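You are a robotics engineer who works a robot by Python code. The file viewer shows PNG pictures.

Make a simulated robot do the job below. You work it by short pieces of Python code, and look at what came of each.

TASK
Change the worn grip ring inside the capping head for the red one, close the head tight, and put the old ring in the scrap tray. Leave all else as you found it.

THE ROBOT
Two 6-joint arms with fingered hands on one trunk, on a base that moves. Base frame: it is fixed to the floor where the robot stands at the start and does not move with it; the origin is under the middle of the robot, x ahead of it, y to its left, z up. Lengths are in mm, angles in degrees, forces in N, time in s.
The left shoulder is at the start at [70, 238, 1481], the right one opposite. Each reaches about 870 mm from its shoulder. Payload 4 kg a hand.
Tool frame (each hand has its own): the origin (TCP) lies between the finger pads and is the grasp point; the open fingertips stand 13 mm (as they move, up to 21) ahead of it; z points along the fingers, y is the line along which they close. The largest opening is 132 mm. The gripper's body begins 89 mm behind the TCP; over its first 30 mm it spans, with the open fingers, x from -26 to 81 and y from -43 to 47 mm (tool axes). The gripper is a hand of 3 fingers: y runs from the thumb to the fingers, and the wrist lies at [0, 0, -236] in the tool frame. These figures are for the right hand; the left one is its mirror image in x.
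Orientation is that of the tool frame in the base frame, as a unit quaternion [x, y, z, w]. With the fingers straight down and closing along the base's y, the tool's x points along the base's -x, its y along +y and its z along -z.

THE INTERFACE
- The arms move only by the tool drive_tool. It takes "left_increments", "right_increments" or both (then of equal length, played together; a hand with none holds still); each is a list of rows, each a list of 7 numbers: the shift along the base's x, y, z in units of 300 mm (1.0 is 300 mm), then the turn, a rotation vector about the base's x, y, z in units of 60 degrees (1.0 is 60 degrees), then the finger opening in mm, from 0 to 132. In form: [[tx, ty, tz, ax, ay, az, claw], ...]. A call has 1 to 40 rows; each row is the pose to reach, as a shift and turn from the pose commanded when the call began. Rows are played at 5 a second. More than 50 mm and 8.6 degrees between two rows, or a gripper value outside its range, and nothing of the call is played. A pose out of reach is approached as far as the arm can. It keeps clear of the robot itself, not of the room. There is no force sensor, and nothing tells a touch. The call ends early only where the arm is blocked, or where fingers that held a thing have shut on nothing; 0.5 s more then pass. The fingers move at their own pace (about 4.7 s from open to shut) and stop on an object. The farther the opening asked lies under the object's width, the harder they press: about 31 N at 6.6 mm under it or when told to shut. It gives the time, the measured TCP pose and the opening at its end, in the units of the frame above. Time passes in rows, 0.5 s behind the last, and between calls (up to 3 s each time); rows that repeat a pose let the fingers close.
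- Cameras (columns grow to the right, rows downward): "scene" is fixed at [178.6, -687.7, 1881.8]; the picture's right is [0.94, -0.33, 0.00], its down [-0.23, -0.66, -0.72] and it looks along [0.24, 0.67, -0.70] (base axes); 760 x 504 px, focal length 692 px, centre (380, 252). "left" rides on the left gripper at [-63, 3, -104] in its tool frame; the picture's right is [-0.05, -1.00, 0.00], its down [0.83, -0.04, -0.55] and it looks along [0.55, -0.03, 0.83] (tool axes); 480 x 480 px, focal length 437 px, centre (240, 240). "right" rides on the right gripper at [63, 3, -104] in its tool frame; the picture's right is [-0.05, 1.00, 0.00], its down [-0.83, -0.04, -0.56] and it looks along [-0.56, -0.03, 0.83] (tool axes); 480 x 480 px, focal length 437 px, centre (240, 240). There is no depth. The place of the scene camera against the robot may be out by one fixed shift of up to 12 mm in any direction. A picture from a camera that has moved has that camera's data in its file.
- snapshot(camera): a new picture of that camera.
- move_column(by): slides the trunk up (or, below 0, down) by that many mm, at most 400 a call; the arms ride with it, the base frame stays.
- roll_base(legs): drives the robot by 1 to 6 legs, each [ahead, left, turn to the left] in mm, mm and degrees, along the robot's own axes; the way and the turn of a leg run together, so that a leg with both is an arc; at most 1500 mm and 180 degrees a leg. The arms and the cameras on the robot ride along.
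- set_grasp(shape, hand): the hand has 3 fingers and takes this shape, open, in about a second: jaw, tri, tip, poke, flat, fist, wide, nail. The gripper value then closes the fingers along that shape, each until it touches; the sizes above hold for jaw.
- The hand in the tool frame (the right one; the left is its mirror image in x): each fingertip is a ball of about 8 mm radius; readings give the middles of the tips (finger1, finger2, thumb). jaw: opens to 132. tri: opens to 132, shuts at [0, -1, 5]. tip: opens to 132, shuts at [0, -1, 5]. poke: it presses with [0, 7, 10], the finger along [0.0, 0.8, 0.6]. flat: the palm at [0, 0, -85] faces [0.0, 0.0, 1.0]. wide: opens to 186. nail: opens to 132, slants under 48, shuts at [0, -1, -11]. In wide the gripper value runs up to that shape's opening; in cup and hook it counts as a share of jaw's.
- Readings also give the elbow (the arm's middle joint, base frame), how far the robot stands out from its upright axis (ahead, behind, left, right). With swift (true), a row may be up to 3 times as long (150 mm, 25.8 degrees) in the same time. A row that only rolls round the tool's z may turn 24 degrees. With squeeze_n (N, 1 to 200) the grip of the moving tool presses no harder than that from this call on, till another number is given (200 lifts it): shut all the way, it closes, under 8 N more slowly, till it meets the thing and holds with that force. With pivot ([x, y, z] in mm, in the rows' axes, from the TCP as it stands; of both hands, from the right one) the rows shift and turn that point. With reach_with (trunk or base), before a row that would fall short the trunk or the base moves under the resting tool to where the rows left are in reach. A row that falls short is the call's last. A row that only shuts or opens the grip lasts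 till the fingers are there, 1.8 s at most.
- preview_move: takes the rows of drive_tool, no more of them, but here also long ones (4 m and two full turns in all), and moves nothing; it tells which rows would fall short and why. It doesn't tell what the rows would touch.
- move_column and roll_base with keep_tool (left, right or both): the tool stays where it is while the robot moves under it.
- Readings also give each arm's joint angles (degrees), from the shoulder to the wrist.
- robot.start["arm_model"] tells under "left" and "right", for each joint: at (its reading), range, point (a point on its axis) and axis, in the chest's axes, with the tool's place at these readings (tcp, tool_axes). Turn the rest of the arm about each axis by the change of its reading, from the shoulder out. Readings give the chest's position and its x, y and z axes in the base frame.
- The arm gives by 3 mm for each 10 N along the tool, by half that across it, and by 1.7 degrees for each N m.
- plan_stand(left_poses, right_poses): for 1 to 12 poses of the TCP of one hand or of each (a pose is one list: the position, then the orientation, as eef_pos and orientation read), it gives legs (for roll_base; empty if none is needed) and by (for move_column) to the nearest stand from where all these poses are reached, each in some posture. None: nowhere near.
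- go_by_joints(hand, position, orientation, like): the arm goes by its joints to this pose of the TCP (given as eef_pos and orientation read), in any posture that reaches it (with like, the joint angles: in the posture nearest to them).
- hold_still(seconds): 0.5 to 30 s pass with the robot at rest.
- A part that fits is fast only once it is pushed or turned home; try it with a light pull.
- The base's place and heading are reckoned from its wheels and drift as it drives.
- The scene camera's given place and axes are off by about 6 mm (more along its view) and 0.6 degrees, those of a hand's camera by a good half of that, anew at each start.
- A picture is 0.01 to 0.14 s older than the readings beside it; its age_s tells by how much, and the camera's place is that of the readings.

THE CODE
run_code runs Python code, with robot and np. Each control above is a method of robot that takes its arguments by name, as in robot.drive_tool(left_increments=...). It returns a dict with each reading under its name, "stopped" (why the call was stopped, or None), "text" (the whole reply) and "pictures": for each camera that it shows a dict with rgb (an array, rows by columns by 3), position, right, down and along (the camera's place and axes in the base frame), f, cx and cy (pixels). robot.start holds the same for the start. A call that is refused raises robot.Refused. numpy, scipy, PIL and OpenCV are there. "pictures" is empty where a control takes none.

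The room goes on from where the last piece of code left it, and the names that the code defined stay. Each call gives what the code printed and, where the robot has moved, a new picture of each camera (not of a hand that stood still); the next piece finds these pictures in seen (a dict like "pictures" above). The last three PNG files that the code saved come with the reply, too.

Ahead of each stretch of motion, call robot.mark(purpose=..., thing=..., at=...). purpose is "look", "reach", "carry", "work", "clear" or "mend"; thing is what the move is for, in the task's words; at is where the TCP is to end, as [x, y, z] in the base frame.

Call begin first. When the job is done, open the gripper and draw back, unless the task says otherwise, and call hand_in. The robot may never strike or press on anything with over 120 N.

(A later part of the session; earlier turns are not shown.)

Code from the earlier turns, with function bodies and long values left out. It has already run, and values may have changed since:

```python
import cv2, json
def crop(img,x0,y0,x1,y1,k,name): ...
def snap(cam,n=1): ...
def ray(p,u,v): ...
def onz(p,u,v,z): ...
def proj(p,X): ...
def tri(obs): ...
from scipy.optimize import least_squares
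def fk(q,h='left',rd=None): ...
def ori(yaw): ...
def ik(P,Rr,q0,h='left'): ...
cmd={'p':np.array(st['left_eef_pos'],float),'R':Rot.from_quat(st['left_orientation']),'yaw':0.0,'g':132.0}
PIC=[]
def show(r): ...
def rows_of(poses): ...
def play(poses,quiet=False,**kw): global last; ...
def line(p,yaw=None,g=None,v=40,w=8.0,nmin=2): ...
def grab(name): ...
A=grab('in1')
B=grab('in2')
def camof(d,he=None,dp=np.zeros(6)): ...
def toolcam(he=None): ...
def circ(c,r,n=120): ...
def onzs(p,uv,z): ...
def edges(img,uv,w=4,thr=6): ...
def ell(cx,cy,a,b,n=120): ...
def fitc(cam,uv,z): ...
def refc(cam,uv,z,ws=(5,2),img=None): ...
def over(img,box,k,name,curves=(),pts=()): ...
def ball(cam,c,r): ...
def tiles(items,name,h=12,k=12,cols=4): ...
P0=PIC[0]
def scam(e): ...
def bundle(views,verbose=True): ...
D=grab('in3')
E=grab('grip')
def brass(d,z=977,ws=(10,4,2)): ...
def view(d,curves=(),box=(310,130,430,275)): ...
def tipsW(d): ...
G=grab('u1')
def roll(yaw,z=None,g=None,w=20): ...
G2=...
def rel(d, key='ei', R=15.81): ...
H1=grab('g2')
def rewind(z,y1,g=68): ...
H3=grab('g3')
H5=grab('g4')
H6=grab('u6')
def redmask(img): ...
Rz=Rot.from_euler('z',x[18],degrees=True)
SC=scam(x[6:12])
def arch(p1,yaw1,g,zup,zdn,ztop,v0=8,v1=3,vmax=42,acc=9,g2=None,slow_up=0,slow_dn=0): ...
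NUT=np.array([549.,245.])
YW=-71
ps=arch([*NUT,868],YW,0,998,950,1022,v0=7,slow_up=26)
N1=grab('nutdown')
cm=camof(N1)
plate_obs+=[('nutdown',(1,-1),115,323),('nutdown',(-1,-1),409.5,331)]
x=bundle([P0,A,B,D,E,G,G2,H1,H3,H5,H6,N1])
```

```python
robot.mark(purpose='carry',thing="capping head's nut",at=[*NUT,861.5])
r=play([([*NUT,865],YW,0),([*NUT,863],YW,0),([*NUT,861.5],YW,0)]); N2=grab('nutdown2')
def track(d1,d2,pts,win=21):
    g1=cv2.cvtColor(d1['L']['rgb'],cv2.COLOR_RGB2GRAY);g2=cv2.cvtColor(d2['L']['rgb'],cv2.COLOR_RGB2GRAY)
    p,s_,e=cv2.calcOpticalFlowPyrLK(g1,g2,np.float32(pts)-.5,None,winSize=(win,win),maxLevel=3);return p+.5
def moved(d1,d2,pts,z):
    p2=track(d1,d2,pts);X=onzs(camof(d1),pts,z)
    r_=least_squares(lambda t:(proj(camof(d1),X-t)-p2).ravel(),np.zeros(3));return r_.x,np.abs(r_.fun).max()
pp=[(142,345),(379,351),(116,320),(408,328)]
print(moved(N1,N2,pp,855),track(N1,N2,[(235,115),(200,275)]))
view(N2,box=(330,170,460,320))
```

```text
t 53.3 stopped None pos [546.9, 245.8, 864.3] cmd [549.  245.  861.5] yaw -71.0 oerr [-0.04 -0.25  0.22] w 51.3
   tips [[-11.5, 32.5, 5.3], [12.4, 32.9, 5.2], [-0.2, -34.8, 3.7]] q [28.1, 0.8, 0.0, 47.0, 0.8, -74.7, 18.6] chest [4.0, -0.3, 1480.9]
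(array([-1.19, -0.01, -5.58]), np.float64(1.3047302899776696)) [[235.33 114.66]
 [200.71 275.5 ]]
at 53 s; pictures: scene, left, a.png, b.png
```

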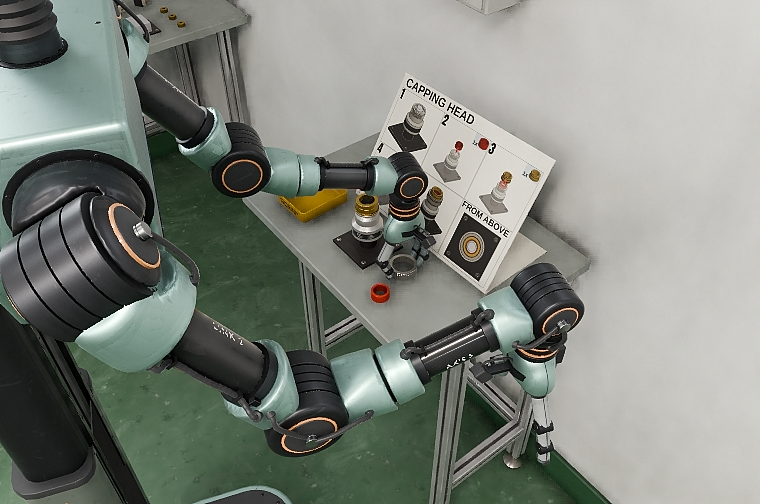

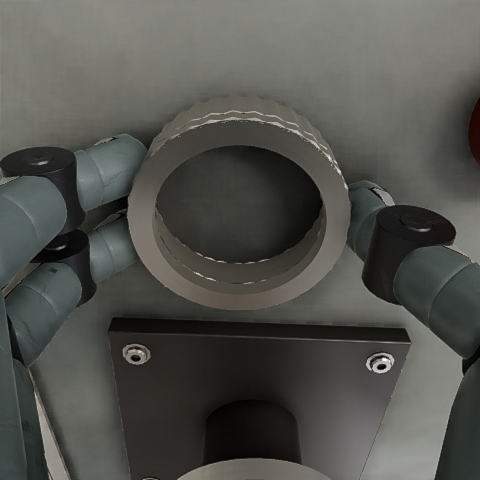

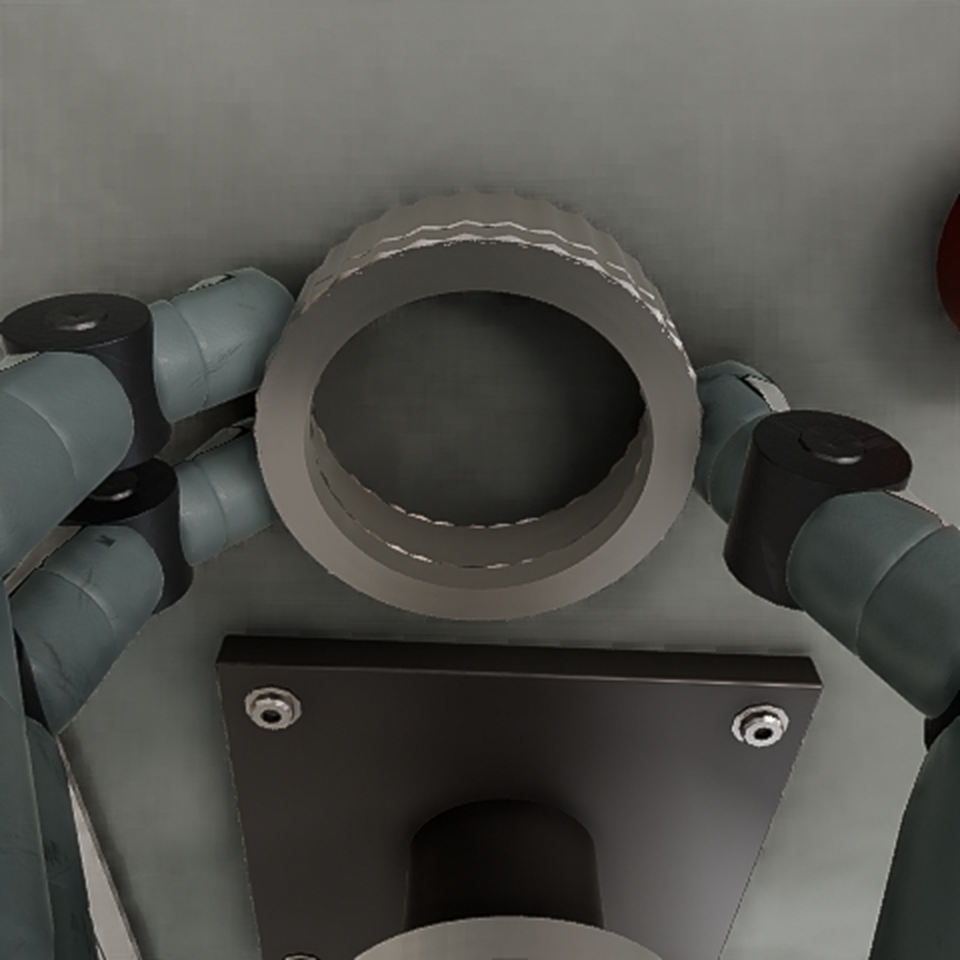

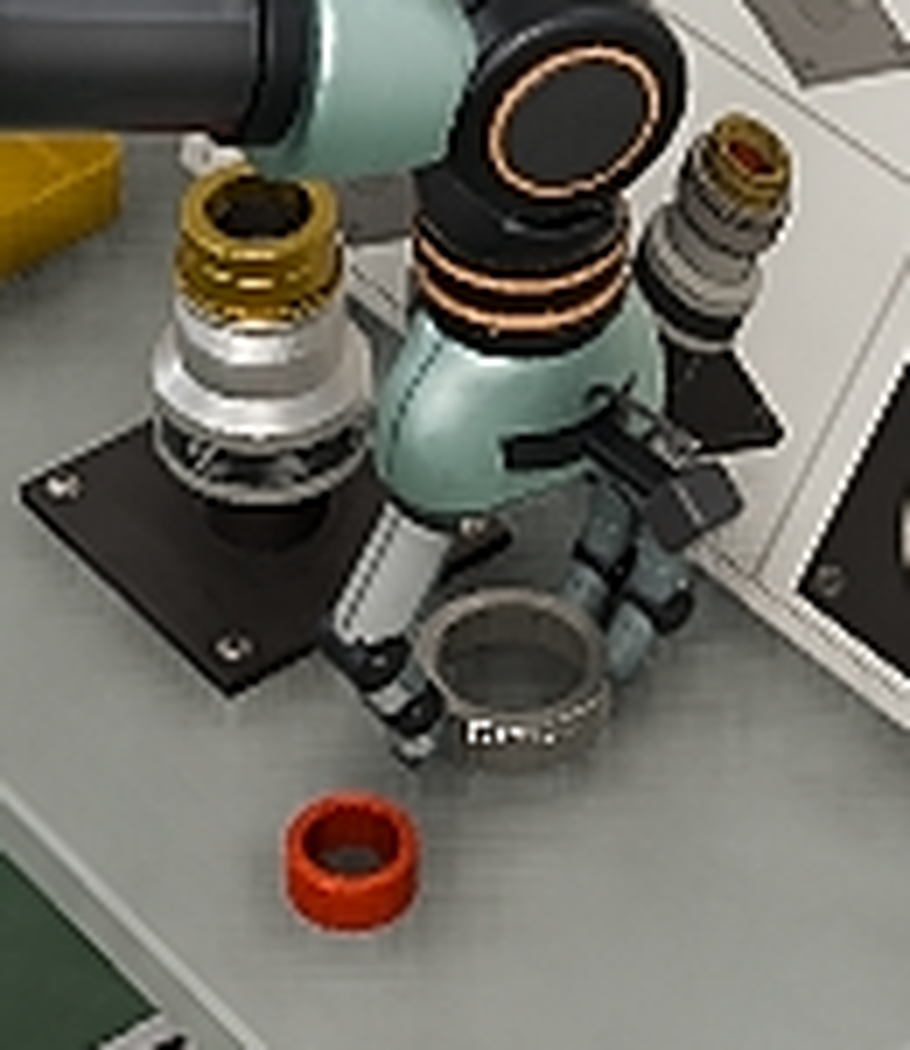

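```python
robot.mark(purpose='clear',thing="capping head's nut",at=[*NUT,862.5])
r=play([([*NUT,862.5],YW,0),([*NUT,862.5],YW,68)]); N3=grab('nutrel')
print(track(N2,N3,[(235,115),(200,275)]))
C=np.array([504.1,344.2])
ps=arch([*C,972],YW,68,950,992,1018,v0=12,v1=6,slow_up=15,slow_dn=6,g2=62)
robot.mark(purpose='reach',thing="capping head's brass sleeve",at=[*C,972])
r=play(ps); S1=grab('sl1');brass(S1);print(rel(S1),rel(S1)+cmd['p'])
view(S1,box=(330,150,460,300));crop(N3['L']['rgb'],0,0,480,480,2,'c.png')
```

```text
t 54.6 stopped None pos [546.5, 246.0, 864.2] cmd [549.  245.  862.5] yaw -71.0 oerr [ 0.03 -0.16 -0.04] w 69.0
   tips [[-12.2, 41.7, 5.0], [11.6, 44.5, 4.4], [0.1, -42.5, 3.0]] q [27.8, 0.8, 0.0, 47.5, 0.8, -74.9, 18.4] chest [4.6, -0.5, 1481.0]
[[241.22 112.57]
 [204.67 271.76]]
t 57.5 stopped None pos [502.3, 344.1, 973.0] cmd [504.1 344.2 972. ] yaw -71.0 oerr [-0.23 -0.12 -0.04] w 61.4
   tips [[-12.0, 38.7, 5.2], [12.2, 37.7, 5.1], [-0.8, -40.3, 4.1]] q [15.9, 15.7, 0.0, 82.5, 15.4, -98.4, 17.0] chest [4.3, -0.0, 1481.0]
brass [504.78 344.63  22.16] 0.04 110 [504.67 344.96  15.76] 0.03 119
[0.5  0.95 4.66] [504.6  345.15 976.66]
at 58 s; pictures: scene, left, a.png, b.png, c.png
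```

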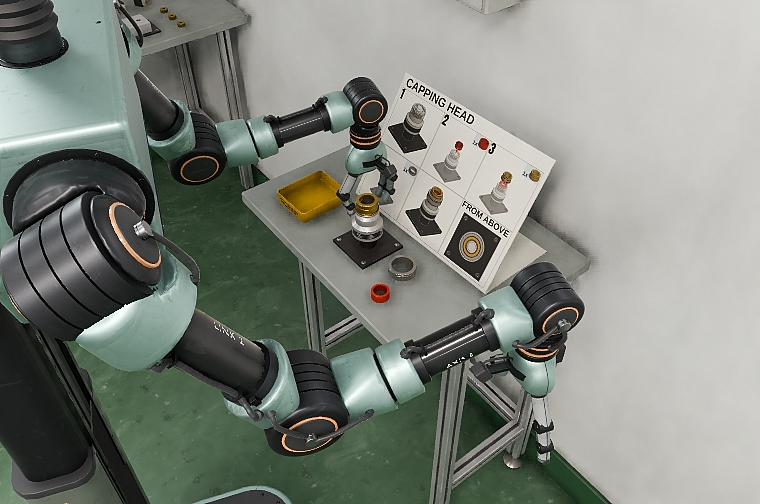

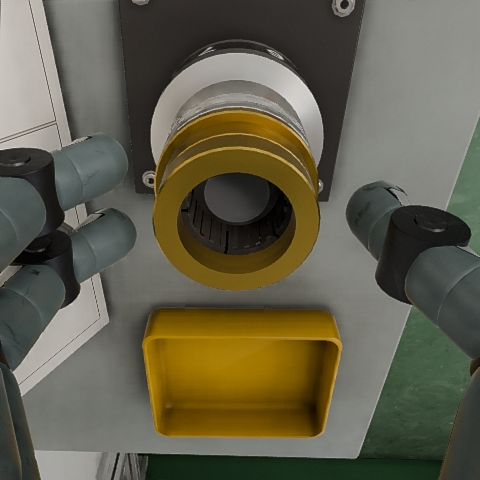

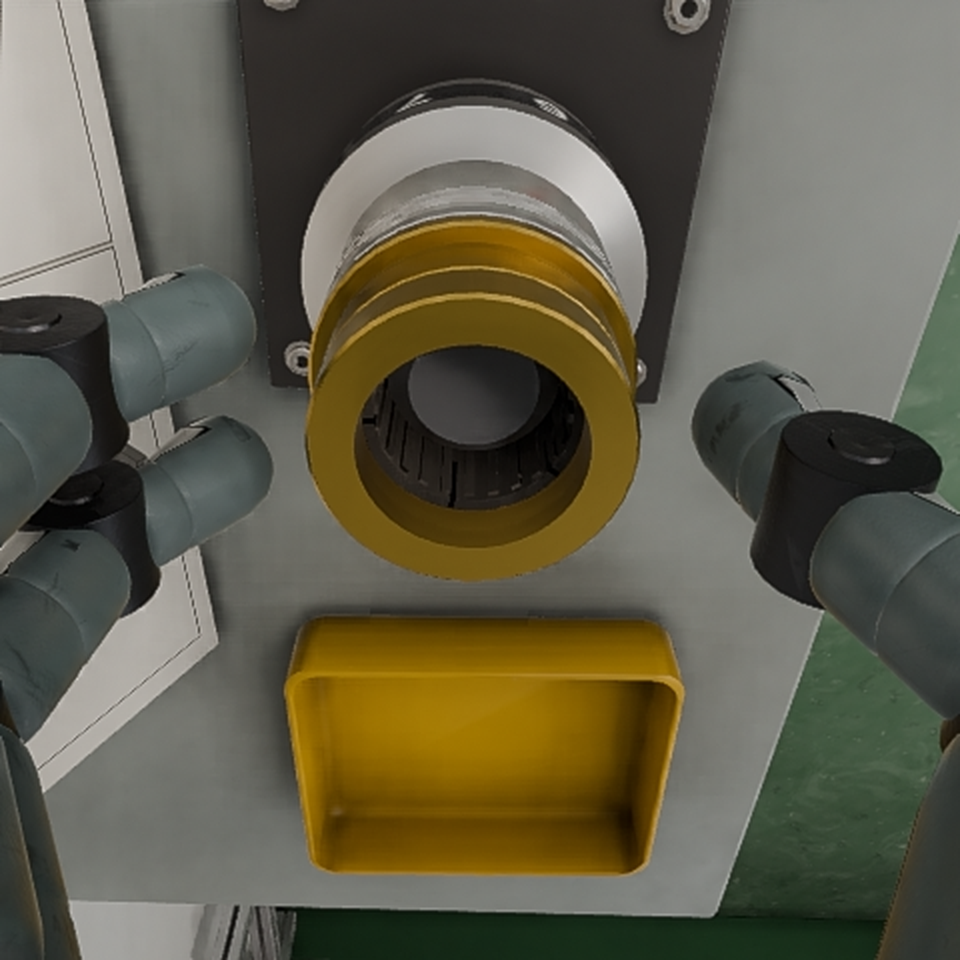

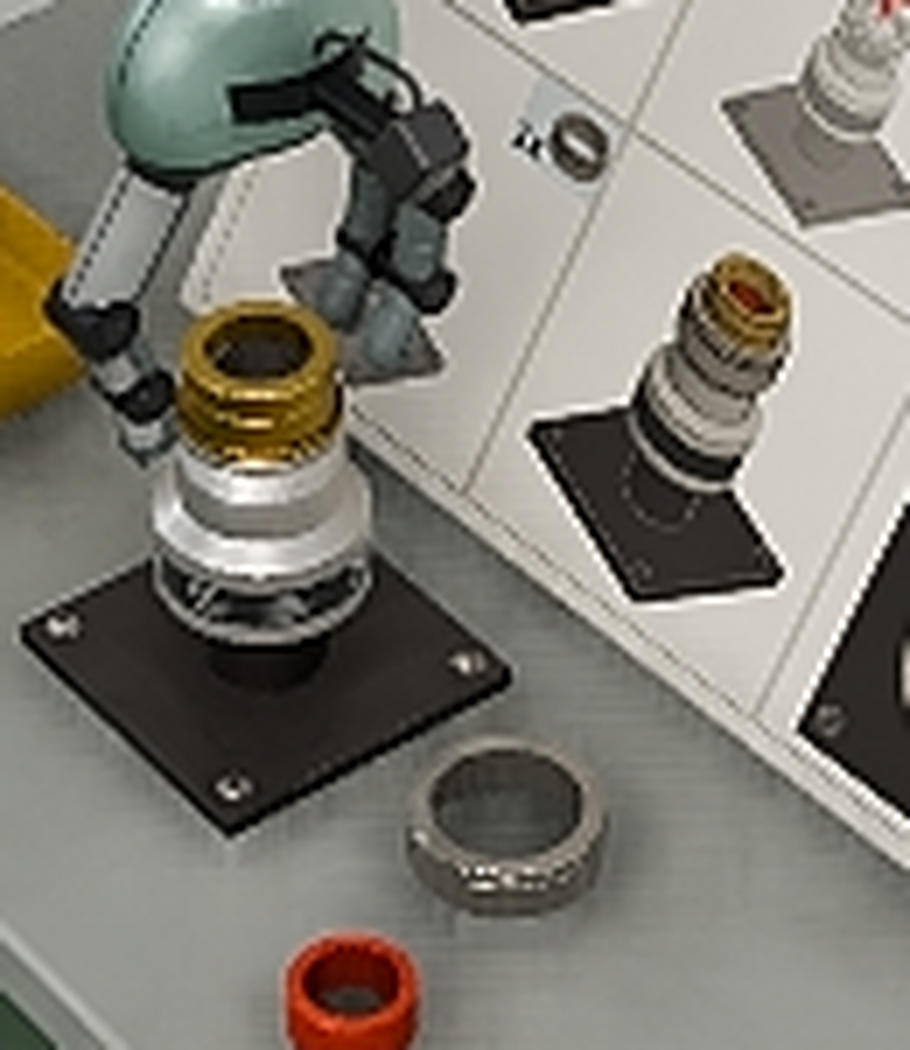

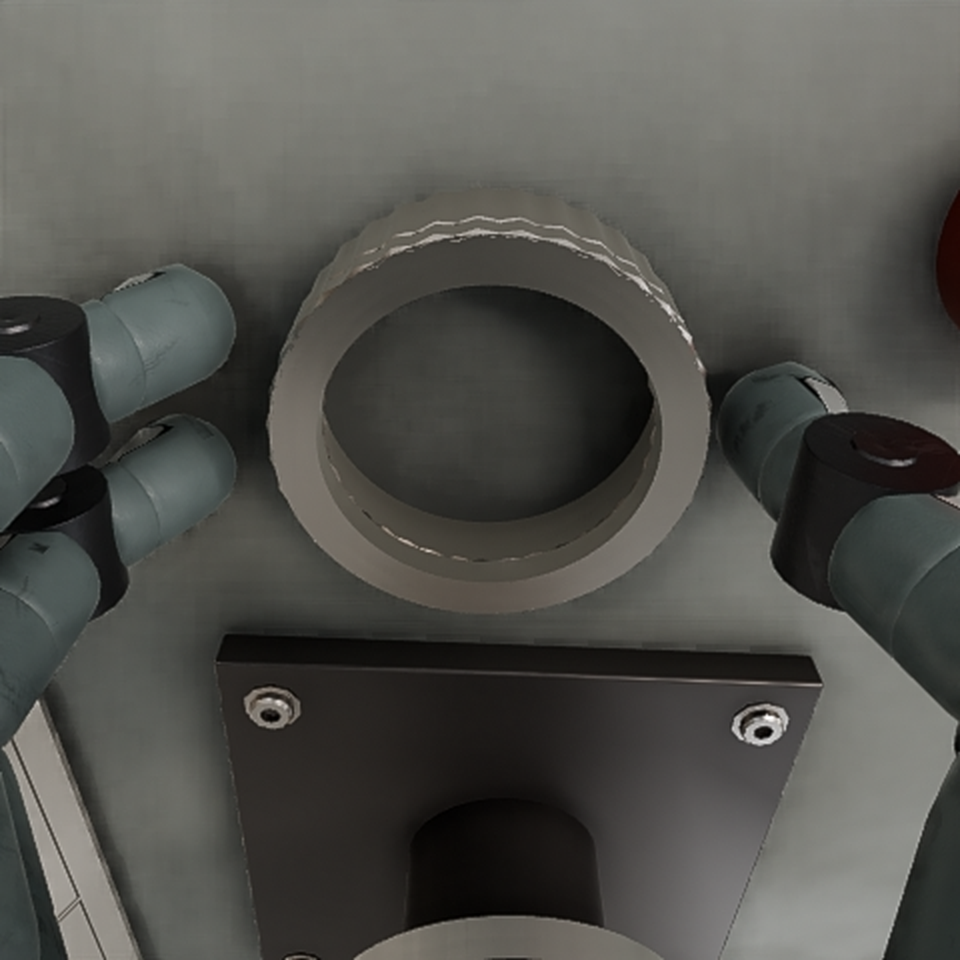

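```python
CS=np.array([504.2,344.8])
robot.mark(purpose='reach',thing="capping head's brass sleeve",at=[*CS,971])
r=play([([*CS,971],YW,55),([*CS,971],YW,0)],squeeze_n=16); S2=grab('sl2');brass(S2);print(rel(S2),rel(S2)+cmd['p'])
robot.mark(purpose='carry',thing="capping head's brass sleeve",at=[*CS,1003])
r=play([([*CS,z],YW,0) for z in (973,977,982,988,996,1003)]); S3=grab('sl3')
view(S3,box=(330,150,460,300));crop(S2['L']['rgb'],0,0,480,480,2,'c.png')
```

```text
t 59.4 stopped None pos [502.4, 343.1, 972.6] cmd [504.2 344.8 971. ] yaw -71.0 oerr [-0.23 -0.12 -0.04] w 39.2
   tips [[-12.3, 26.1, 5.3], [11.7, 26.9, 4.7], [0.4, -28.3, 3.2]] q [15.9, 15.8, 0.0, 82.4, 15.4, -98.3, 16.9] chest [3.3, 1.1, 1480.6]
brass [505.38 344.57  22.01] 0.06 107 [505.29 344.92  15.66] 0.03 120
[0.89 0.66 5.06] [505.09 345.46 976.06]
t 61.0 stopped None pos [503.3, 345.3, 1005.2] cmd [ 504.2  344.8 1003. ] yaw -71.0 oerr [-0.13 -0.19 -0.04] w 39.2
   tips [[-12.3, 26.1, 5.3], [11.7, 26.9, 4.7], [0.4, -28.3, 3.2]] q [16.5, 17.0, 0.0, 87.1, 16.9, -103.4, 18.2] chest [3.4, 1.2, 1480.6]
at 61 s; pictures: scene, left, a.png, b.png, c.png
```

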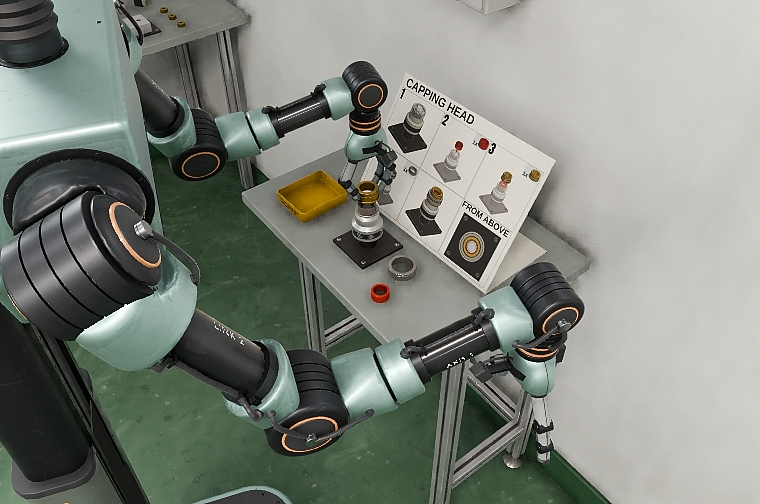

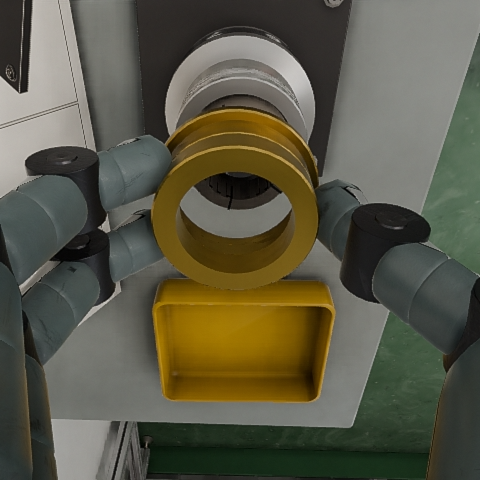

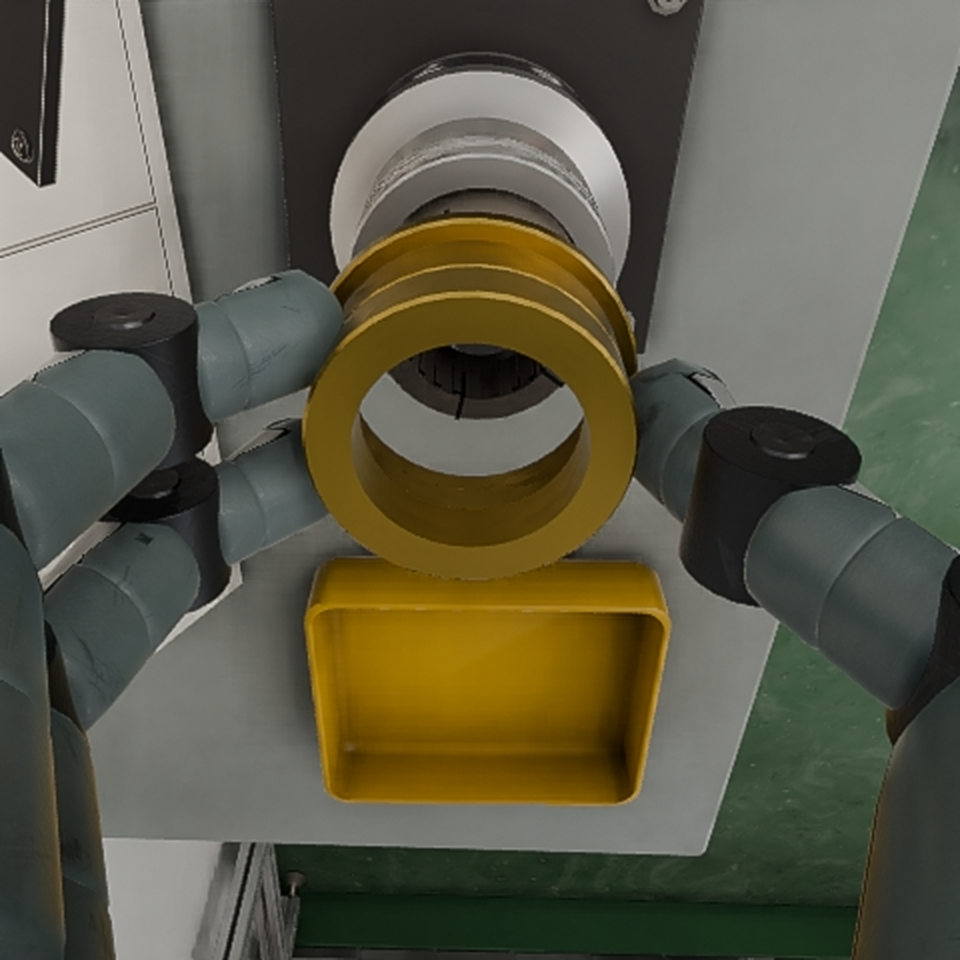

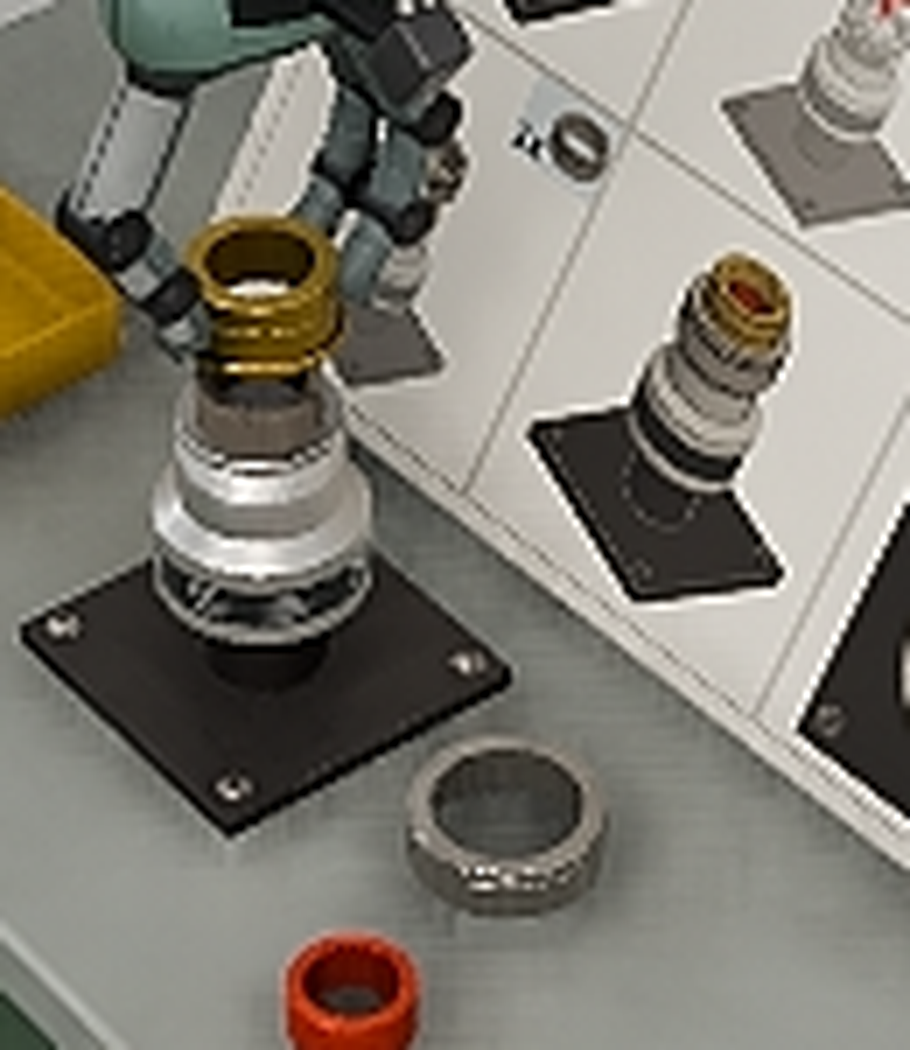

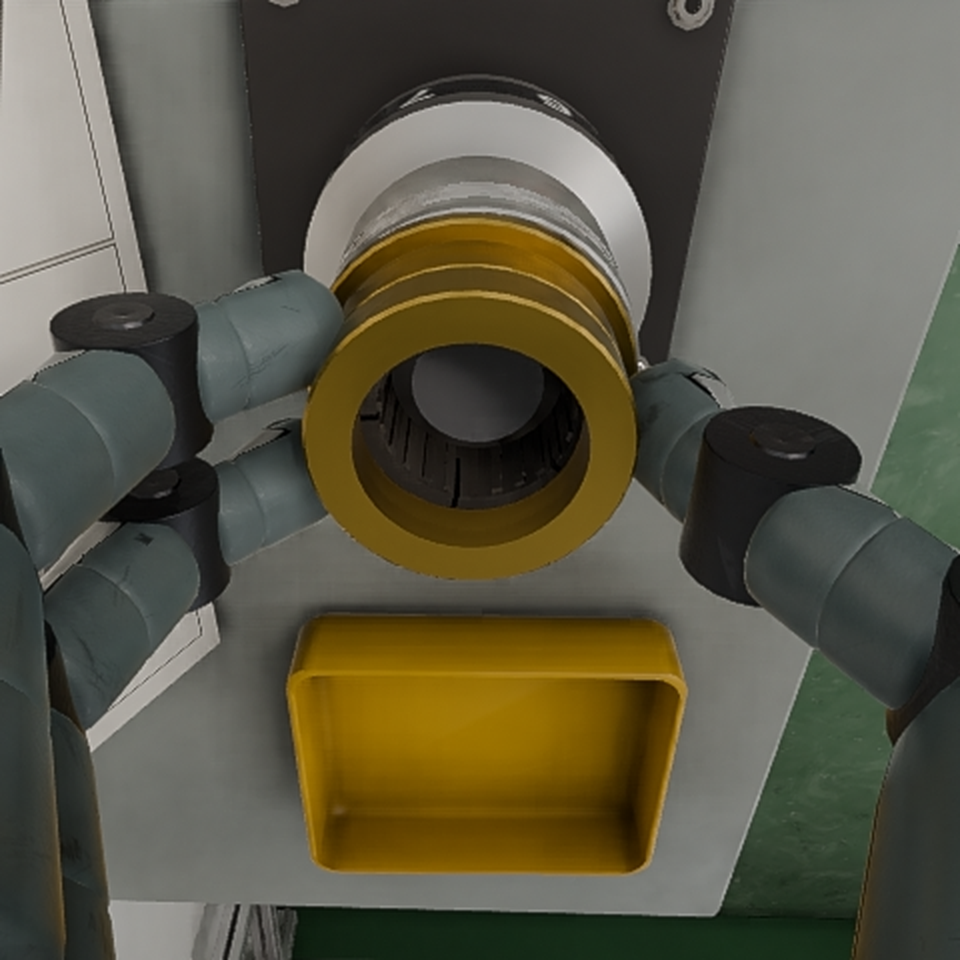

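```python
cm=camof(S3);c=[505.1,345.5]
over(S3['L']['rgb'],(130,20,350,300),5,'a.png',[proj(cm,circ([*c,z],r_,150)) for z,r_ in [(1008,22.3),(989,24.7),(986.5,24.7),(986.5,19)]]+[proj(cm,circ([504.2,344.8,z],r_,150)) for z,r_ in [(955,25),(968,18.3)]])
over(S3['S']['rgb'],(345,170,390,235),16,'b.png',[proj(SC,circ([504.2,344.4,z],r_,50)) for z,r_ in [(1009,22.3),(987,24.7),(955,25),(968,18.3)]])
```

```text
at 61 s; pictures: a.png, b.png
```

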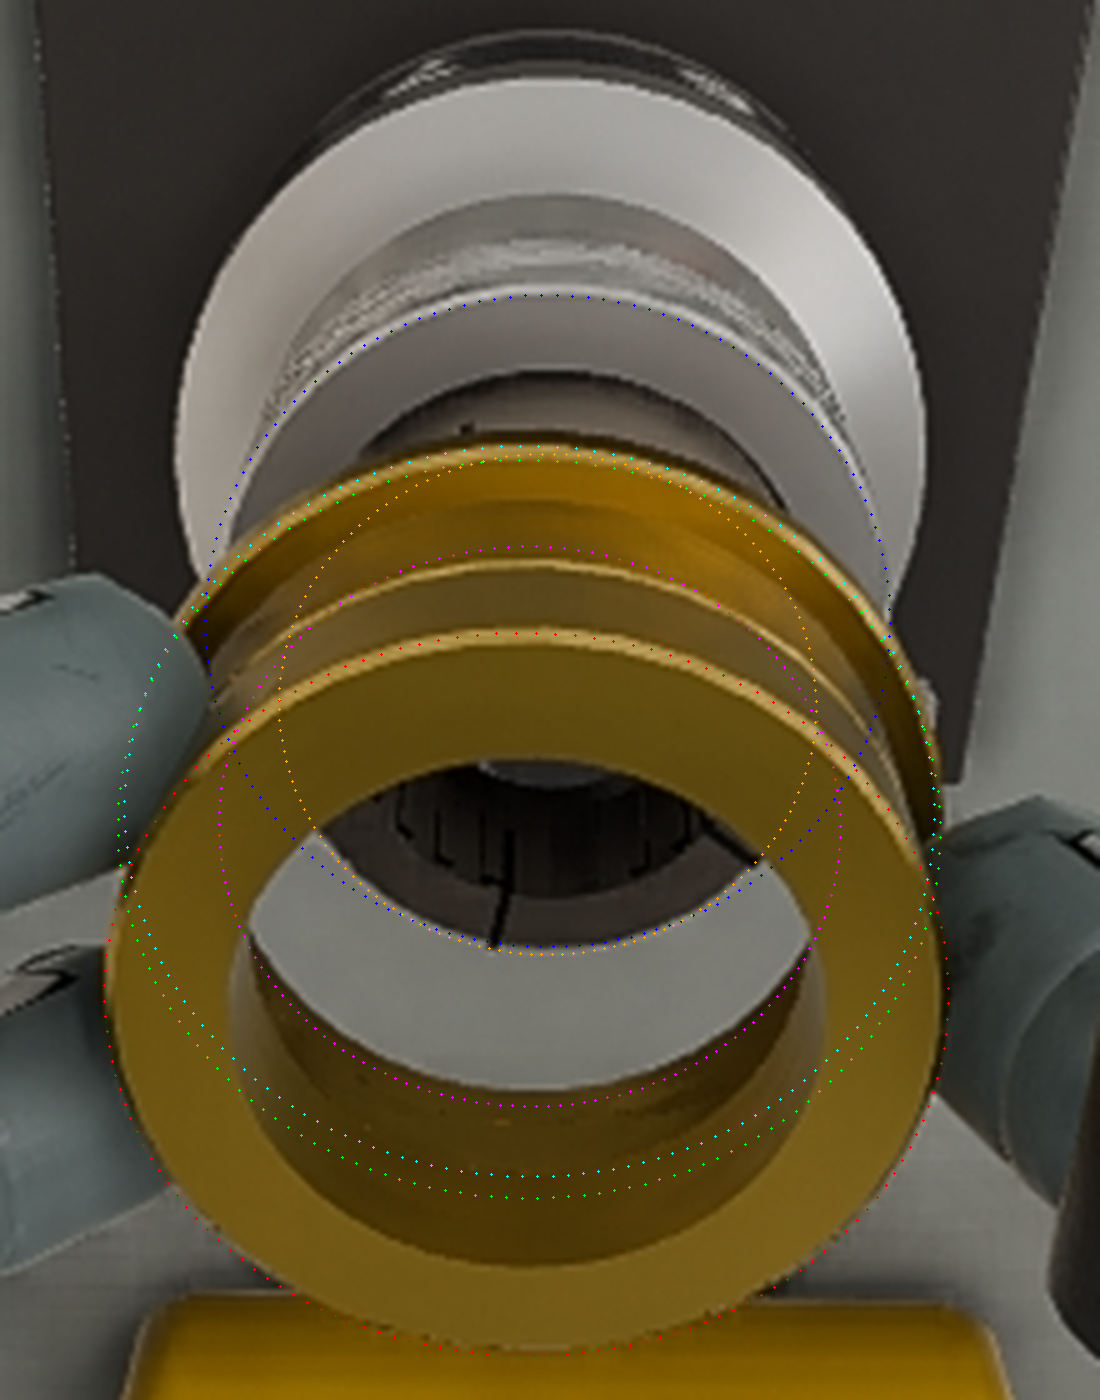

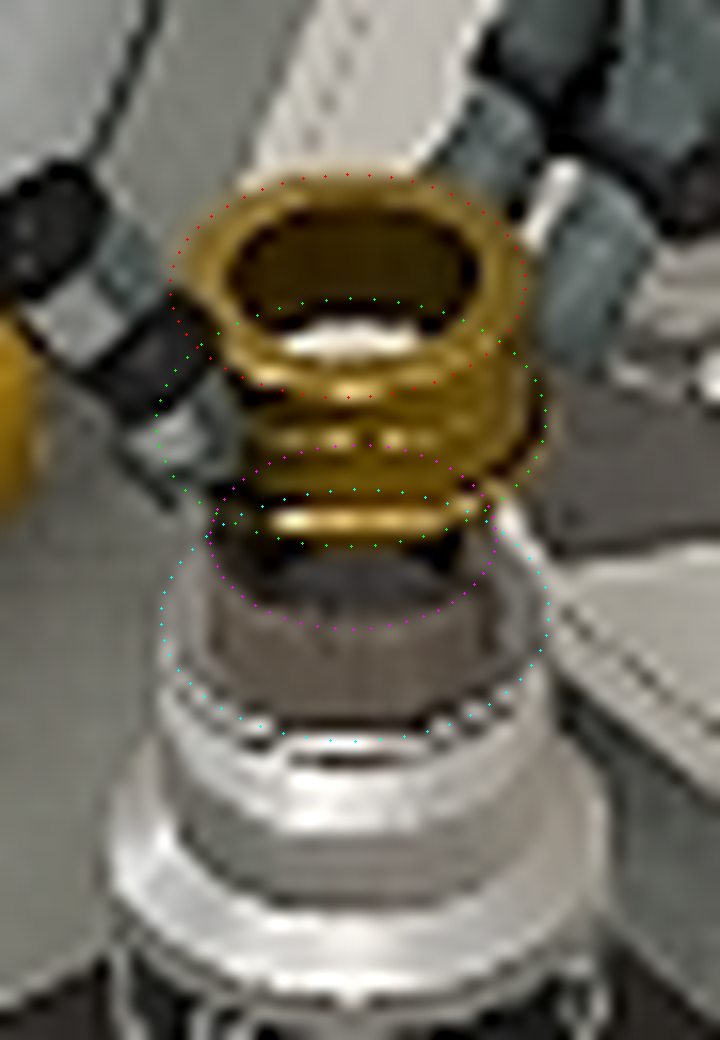

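```python
SL=np.array([512.,118.])
ps=arch([*SL,865.7],YW,0,1003.1,915,1010,v0=12,v1=3,slow_dn=4)
robot.mark(purpose='carry',thing="capping head's brass sleeve",at=[*SL,866])
r=play(ps); S4=grab('sl4')
print(track(S3,S4,[(236,146),(200,160),(280,165)]))
view(S4,box=(330,190,460,340))
```

```text
t 63.0 stopped None pos [510.4, 178.0, 1010.2] cmd [512.  118.  865.7] yaw -71.0 oerr [-0.23 -0.12 -0.04] w 39.2
   tips [[-12.3, 26.1, 5.3], [11.7, 26.9, 4.7], [0.4, -28.3, 3.2]] q [17.6, -9.6, 0.0, 88.5, -9.5, -105.9, 19.3] chest [3.4, 1.3, 1480.6]
[[184.29 215.41]
 [269.82 153.36]
 [218.59 157.56]]
at 63 s; pictures: scene, left, a.png, b.png
```

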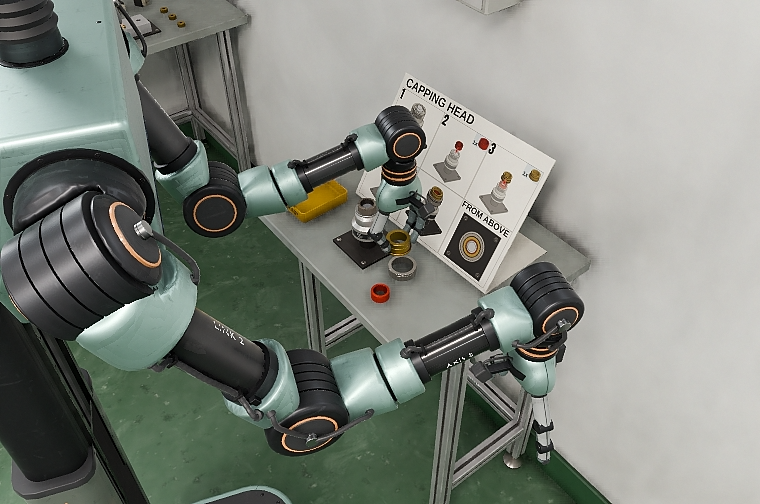

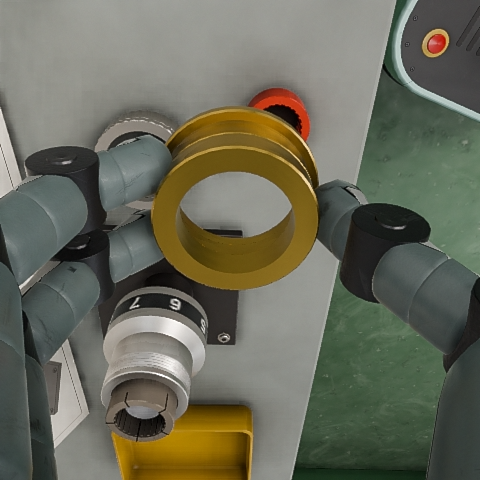

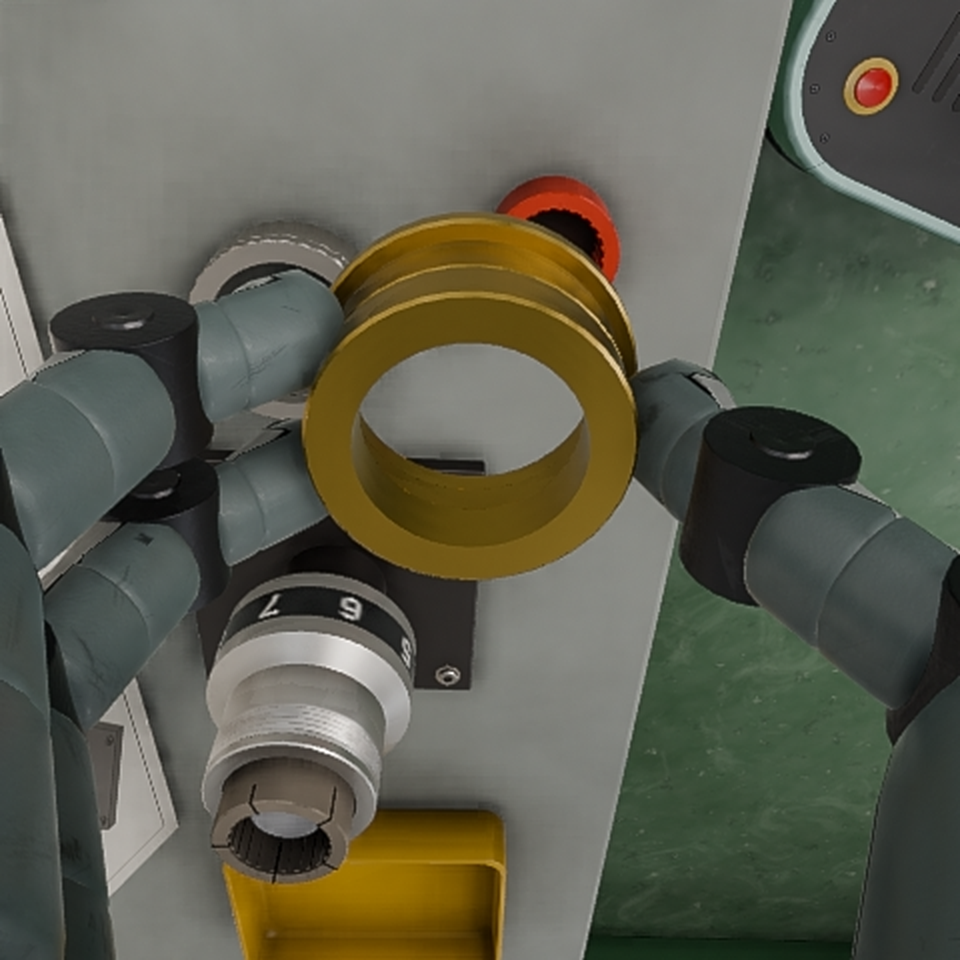

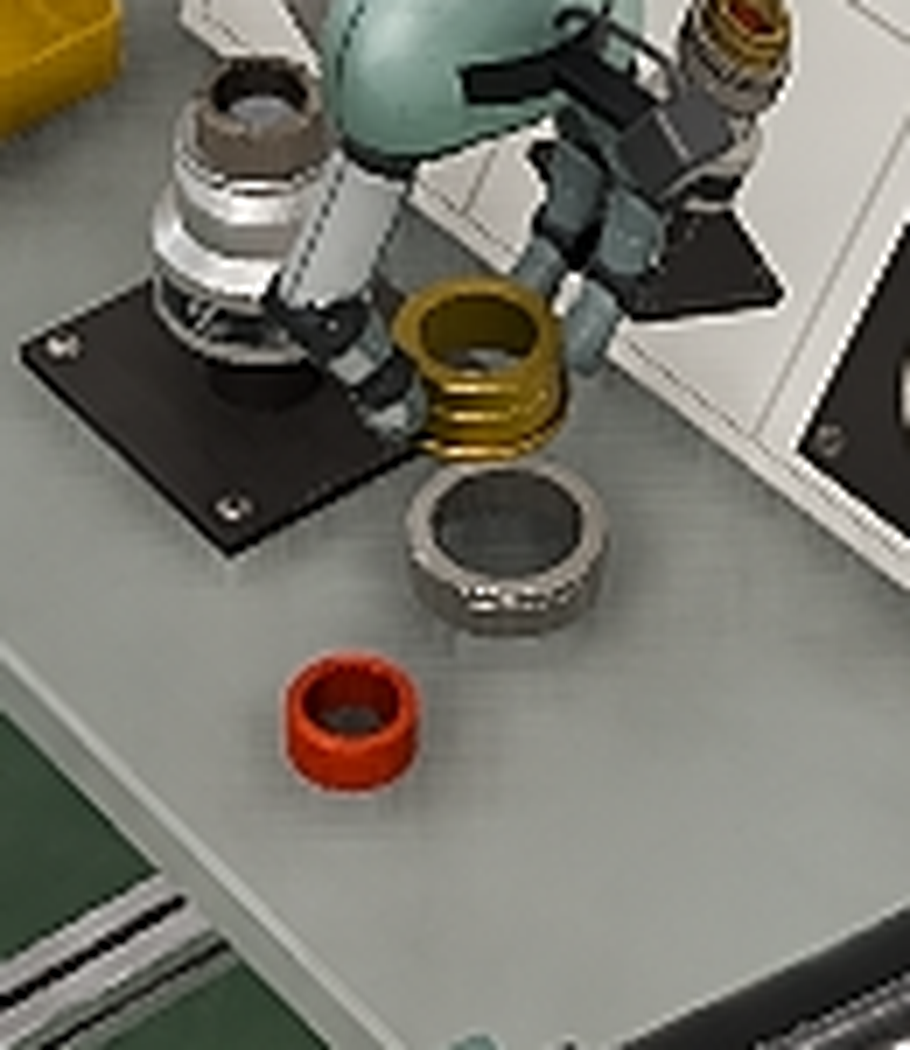

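```python
print(r['text']);print(r.keys())
for p in ps: print(p)
```

```text
clock: 63.0
left_eef_pos: [510.4, 178.0, 1010.2]
left_orientation: [0.581, 0.814, -0.001, 0.002]
left_gripper_width: 39.2
left_shape: jaw
left_fingertips: [[-12.3, 26.1, 5.3], [11.7, 26.9, 4.7], [0.4, -28.3, 3.2]]
left_joint angles: [17.6, -9.6, 0.0, 88.5, -9.5, -105.9, 19.3]
left_elbow: [196.5, 185.5, 1187.9]
left hand out of reach, approached as far as the arm can: row 7 (row 7: the arm would meet the robot's body; short by 25.0 mm and 0.0 degrees)
right_eef_pos: [544.7, -236.9, 1031.0]
right_orientation: [0.0, 1.0, 0.0, -0.001]
right_gripper_width: 132.1
right_shape: jaw
right_fingertips: [[11.7, 73.5, 5.2], [-11.6, 74.0, 4.6], [-0.4, -75.5, 4.5]]
right_joint angles: [24.8, 0.0, 0.0, 82.8, -0.1, -107.5, -90.0]
right_elbow: [232.0, -238.3, 1205.0]
left joints allow a turn about the tool's z of: [190.0, -150.0]
trunk travel left (down, up): [-926.0, 14.0]
robot x, y, heading: [0.2, -2.4, -0.1]
stands out: [582.0, 235.0, 302.0, 323.0]
chest position: [3.4, 1.3, 1480.6]
chest axes: [[1.0, 0.0, -0.0028], [0.0, 1.0, -0.0006], [0.0028, 0.0006, 1.0]]
dict_keys(['stopped', 'text', 'clock', 'left_eef_pos', 'left_orientation', 'left_gripper_width', 'left_shape', 'left_fingertips', 'left_joint angles', 'left_elbow', 'left hand out of reach, approached as far as the arm can', 'right_eef_pos', 'right_orientation', 'right_gripper_width', 'right_shape', 'right_fingertips', 'right_joint angles', 'right_elbow', "left joints allow a turn about the tool's z of", 'trunk travel left (down, up)', 'robot x, y, heading', 'stands out', 'chest position', 'chest axes', 'pictures'])
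(array([ 504.39,  339.38, 1006.75]), -71.0, 0)
(array([ 504.91,  324.27, 1008.96]), -71.0, 0)
(array([ 505.72,  300.72, 1009.92]), -71.0, 0)
(array([ 506.81,  268.86, 1010.  ]), -71.0, 0)
(array([ 508.16,  229.7 , 1010.  ]), -71.0, 0)
(array([ 509.54,  189.42, 1010.  ]), -71.0, 0)
(array([ 510.9 ,  150.01, 1004.67]), -71.0, 0)
(array([511.7 , 126.69, 975.53]), -71.0, 0)
(array([511.95, 119.52, 944.  ]), -71.0, 0)
(array([512.  , 118.01, 917.44]), -71.0, 0)
(array([512.  , 118.  , 896.63]), -71.0, 0)
(array([512.  , 118.  , 881.61]), -71.0, 0)
(array([512.  , 118.  , 872.39]), -71.0, 0)
(array([512.  , 118.  , 868.49]), -71.0, 0)
(array([512. , 118. , 865.7]), -71.0, 0)
at 63 s; pictures: none, as the robot has not moved
```

```python
cmd['p']=np.array([511.8,178.0,1009.2]);S4['cmd']=dict(cmd)
cm=camof(S4)
xo,m,e=refc(cm,proj(cm,circ([504.2,344.4,967.5],18.3)),967.5,ws=(4,2));print(xo,m,len(e))
over(S4['L']['rgb'],(85,270,245,450),6,'a.png',[proj(cm,circ([504.2,344.4,z],r_,100)) for z,r_ in [(967.5,18.3),(954.5,25),(954.5,19)]]+[proj(cm,Rz.apply([[-54.5,y,0] for y in np.linspace(-54.5,54.5,50)])+[504.2,344.4,855.5])])
def pv(ps): 
    t=robot.preview_move(left_increments=rows_of(ps))['text'];print(t);return t.startswith('every row is in reach')
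pv([(cmd['p'],YW,0)])
pv(arch([572,165,865.7],YW,0,1009.3,915,1009.4,v0=12,v1=3,slow_dn=4))
pv([([481.5,193,z],YW,0) for z in (1000,950,900,863)])
```

```text
[504.9  342.5   18.88] 0.21872005435316844 81
every row is in reach
left fingertips at the last pose, as now bent (base frame): [[537.0, 172.0, 1005.0], [530.0, 195.0, 1005.0], [482.0, 166.0, 1007.0]]
every row is in reach
left fingertips at the last pose, as now bent (base frame): [[597.0, 159.0, 861.0], [590.0, 182.0, 861.0], [542.0, 153.0, 863.0]]
every row is in reach
left fingertips at the last pose, as now bent (base frame): [[507.0, 187.0, 859.0], [500.0, 210.0, 859.0], [452.0, 181.0, 861.0]]
at 63 s; pictures: scene, a.png
```

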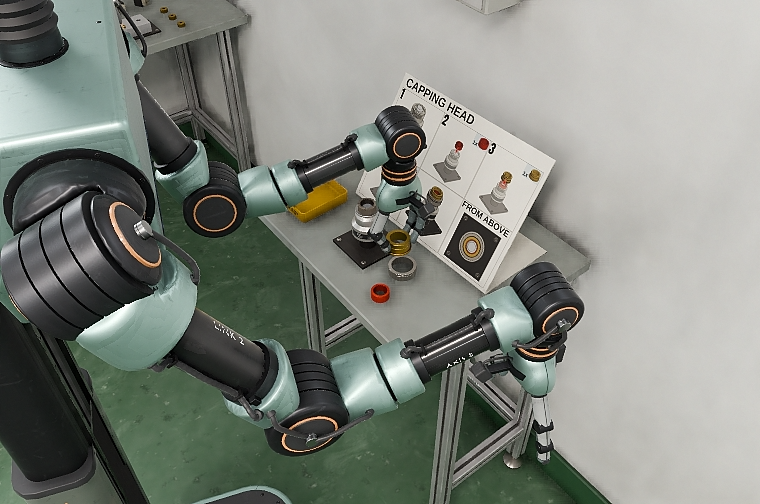

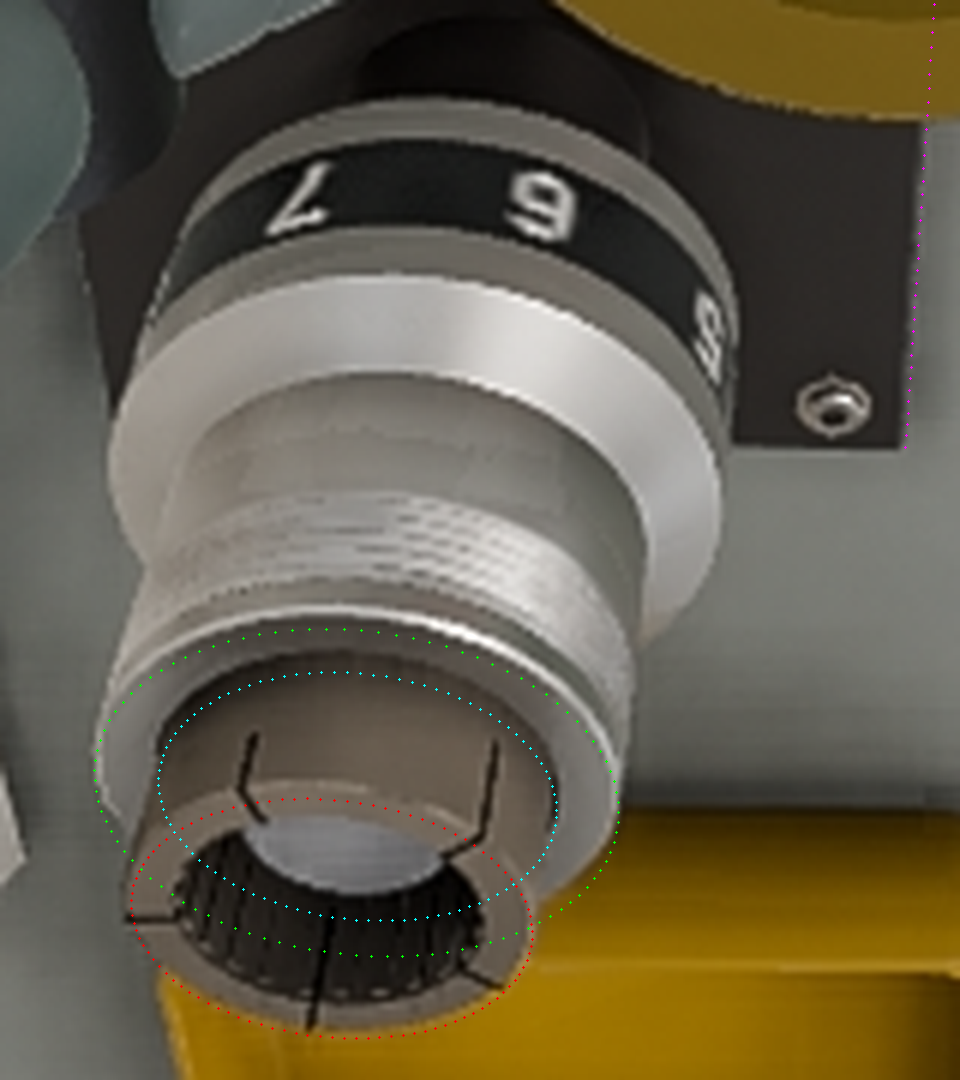

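```python
cmd['p']=np.array([510.1,175.2,1009.0]);S4['cmd']=dict(cmd)
print(S4['L']['position']-camof(S4,np.zeros(6))['position'])
_play=play
def play(ps,**kw):
    t=robot.preview_move(left_increments=rows_of(ps))['text']
    if not t.startswith('every row is in reach'): raise Exception(t)
    r=_play(ps,**kw)
    if 'out of reach' in r['text'] or r['stopped']: raise Exception(r['text'])
    return r
SL=np.array([570.,172.])
ps=[(p,YW,0) for p in ([514,176,1004],[523,177,992],[536,177,973],[550,176,949],[562,174,923],[568,172.5,899],[*SL,882],[*SL,872],[*SL,868],[*SL,865.7])]
robot.mark(purpose='carry',thing="capping head's brass sleeve",at=[*SL,866])
r=play(ps); S5=grab('sl5')
def inhand(d,ref,key='ei',R=15.81):
    cm=camof(d);x_,_,_=fitc(cm,ref[key],d['cmd']['p'][2]);z=d['cmd']['p'][2]
    x_,m,d[key]=refc(cm,proj(cm,circ([*x_[:2],z],x_[2])),z,ws=(8,4,2));o=rel(d,key,R)
    print(d['name'],'rel',o,'abs',o+d['cmd']['p'],'tool',ori(d['cmd']['yaw']).inv().apply(o),round(m,2),len(d[key]));return o
for d in (S3,S4,S5): inhand(d,S2)
view(S5,box=(330,190,460,340))
```

```text
[0.26 3.83 1.1 ]
t 65.4 stopped None pos [569.2, 170.4, 867.4] cmd [570.  172.  865.7] yaw -71.0 oerr [ 0.03 -0.16 -0.04] w 39.2
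   tips [[-12.3, 26.1, 5.3], [11.7, 26.9, 4.7], [0.4, -28.3, 3.2]] q [35.4, -6.4, 0.0, 35.1, -5.4, -70.3, 24.5] chest [3.7, 0.1, 1479.7]
sl3 rel [0.89 0.69 4.96] abs [ 505.09  345.49 1007.96] tool [ 0.36  1.07 -4.96] 0.04 115
sl4 rel [0.94 0.57 5.13] abs [ 511.04  175.77 1014.13] tool [ 0.23  1.08 -5.13] 0.03 119
sl5 rel [0.81 0.77 5.48] abs [570.81 172.77 871.18] tool [ 0.46  1.01 -5.48] 0.03 118
at 65 s; pictures: scene, left, a.png, b.png
```

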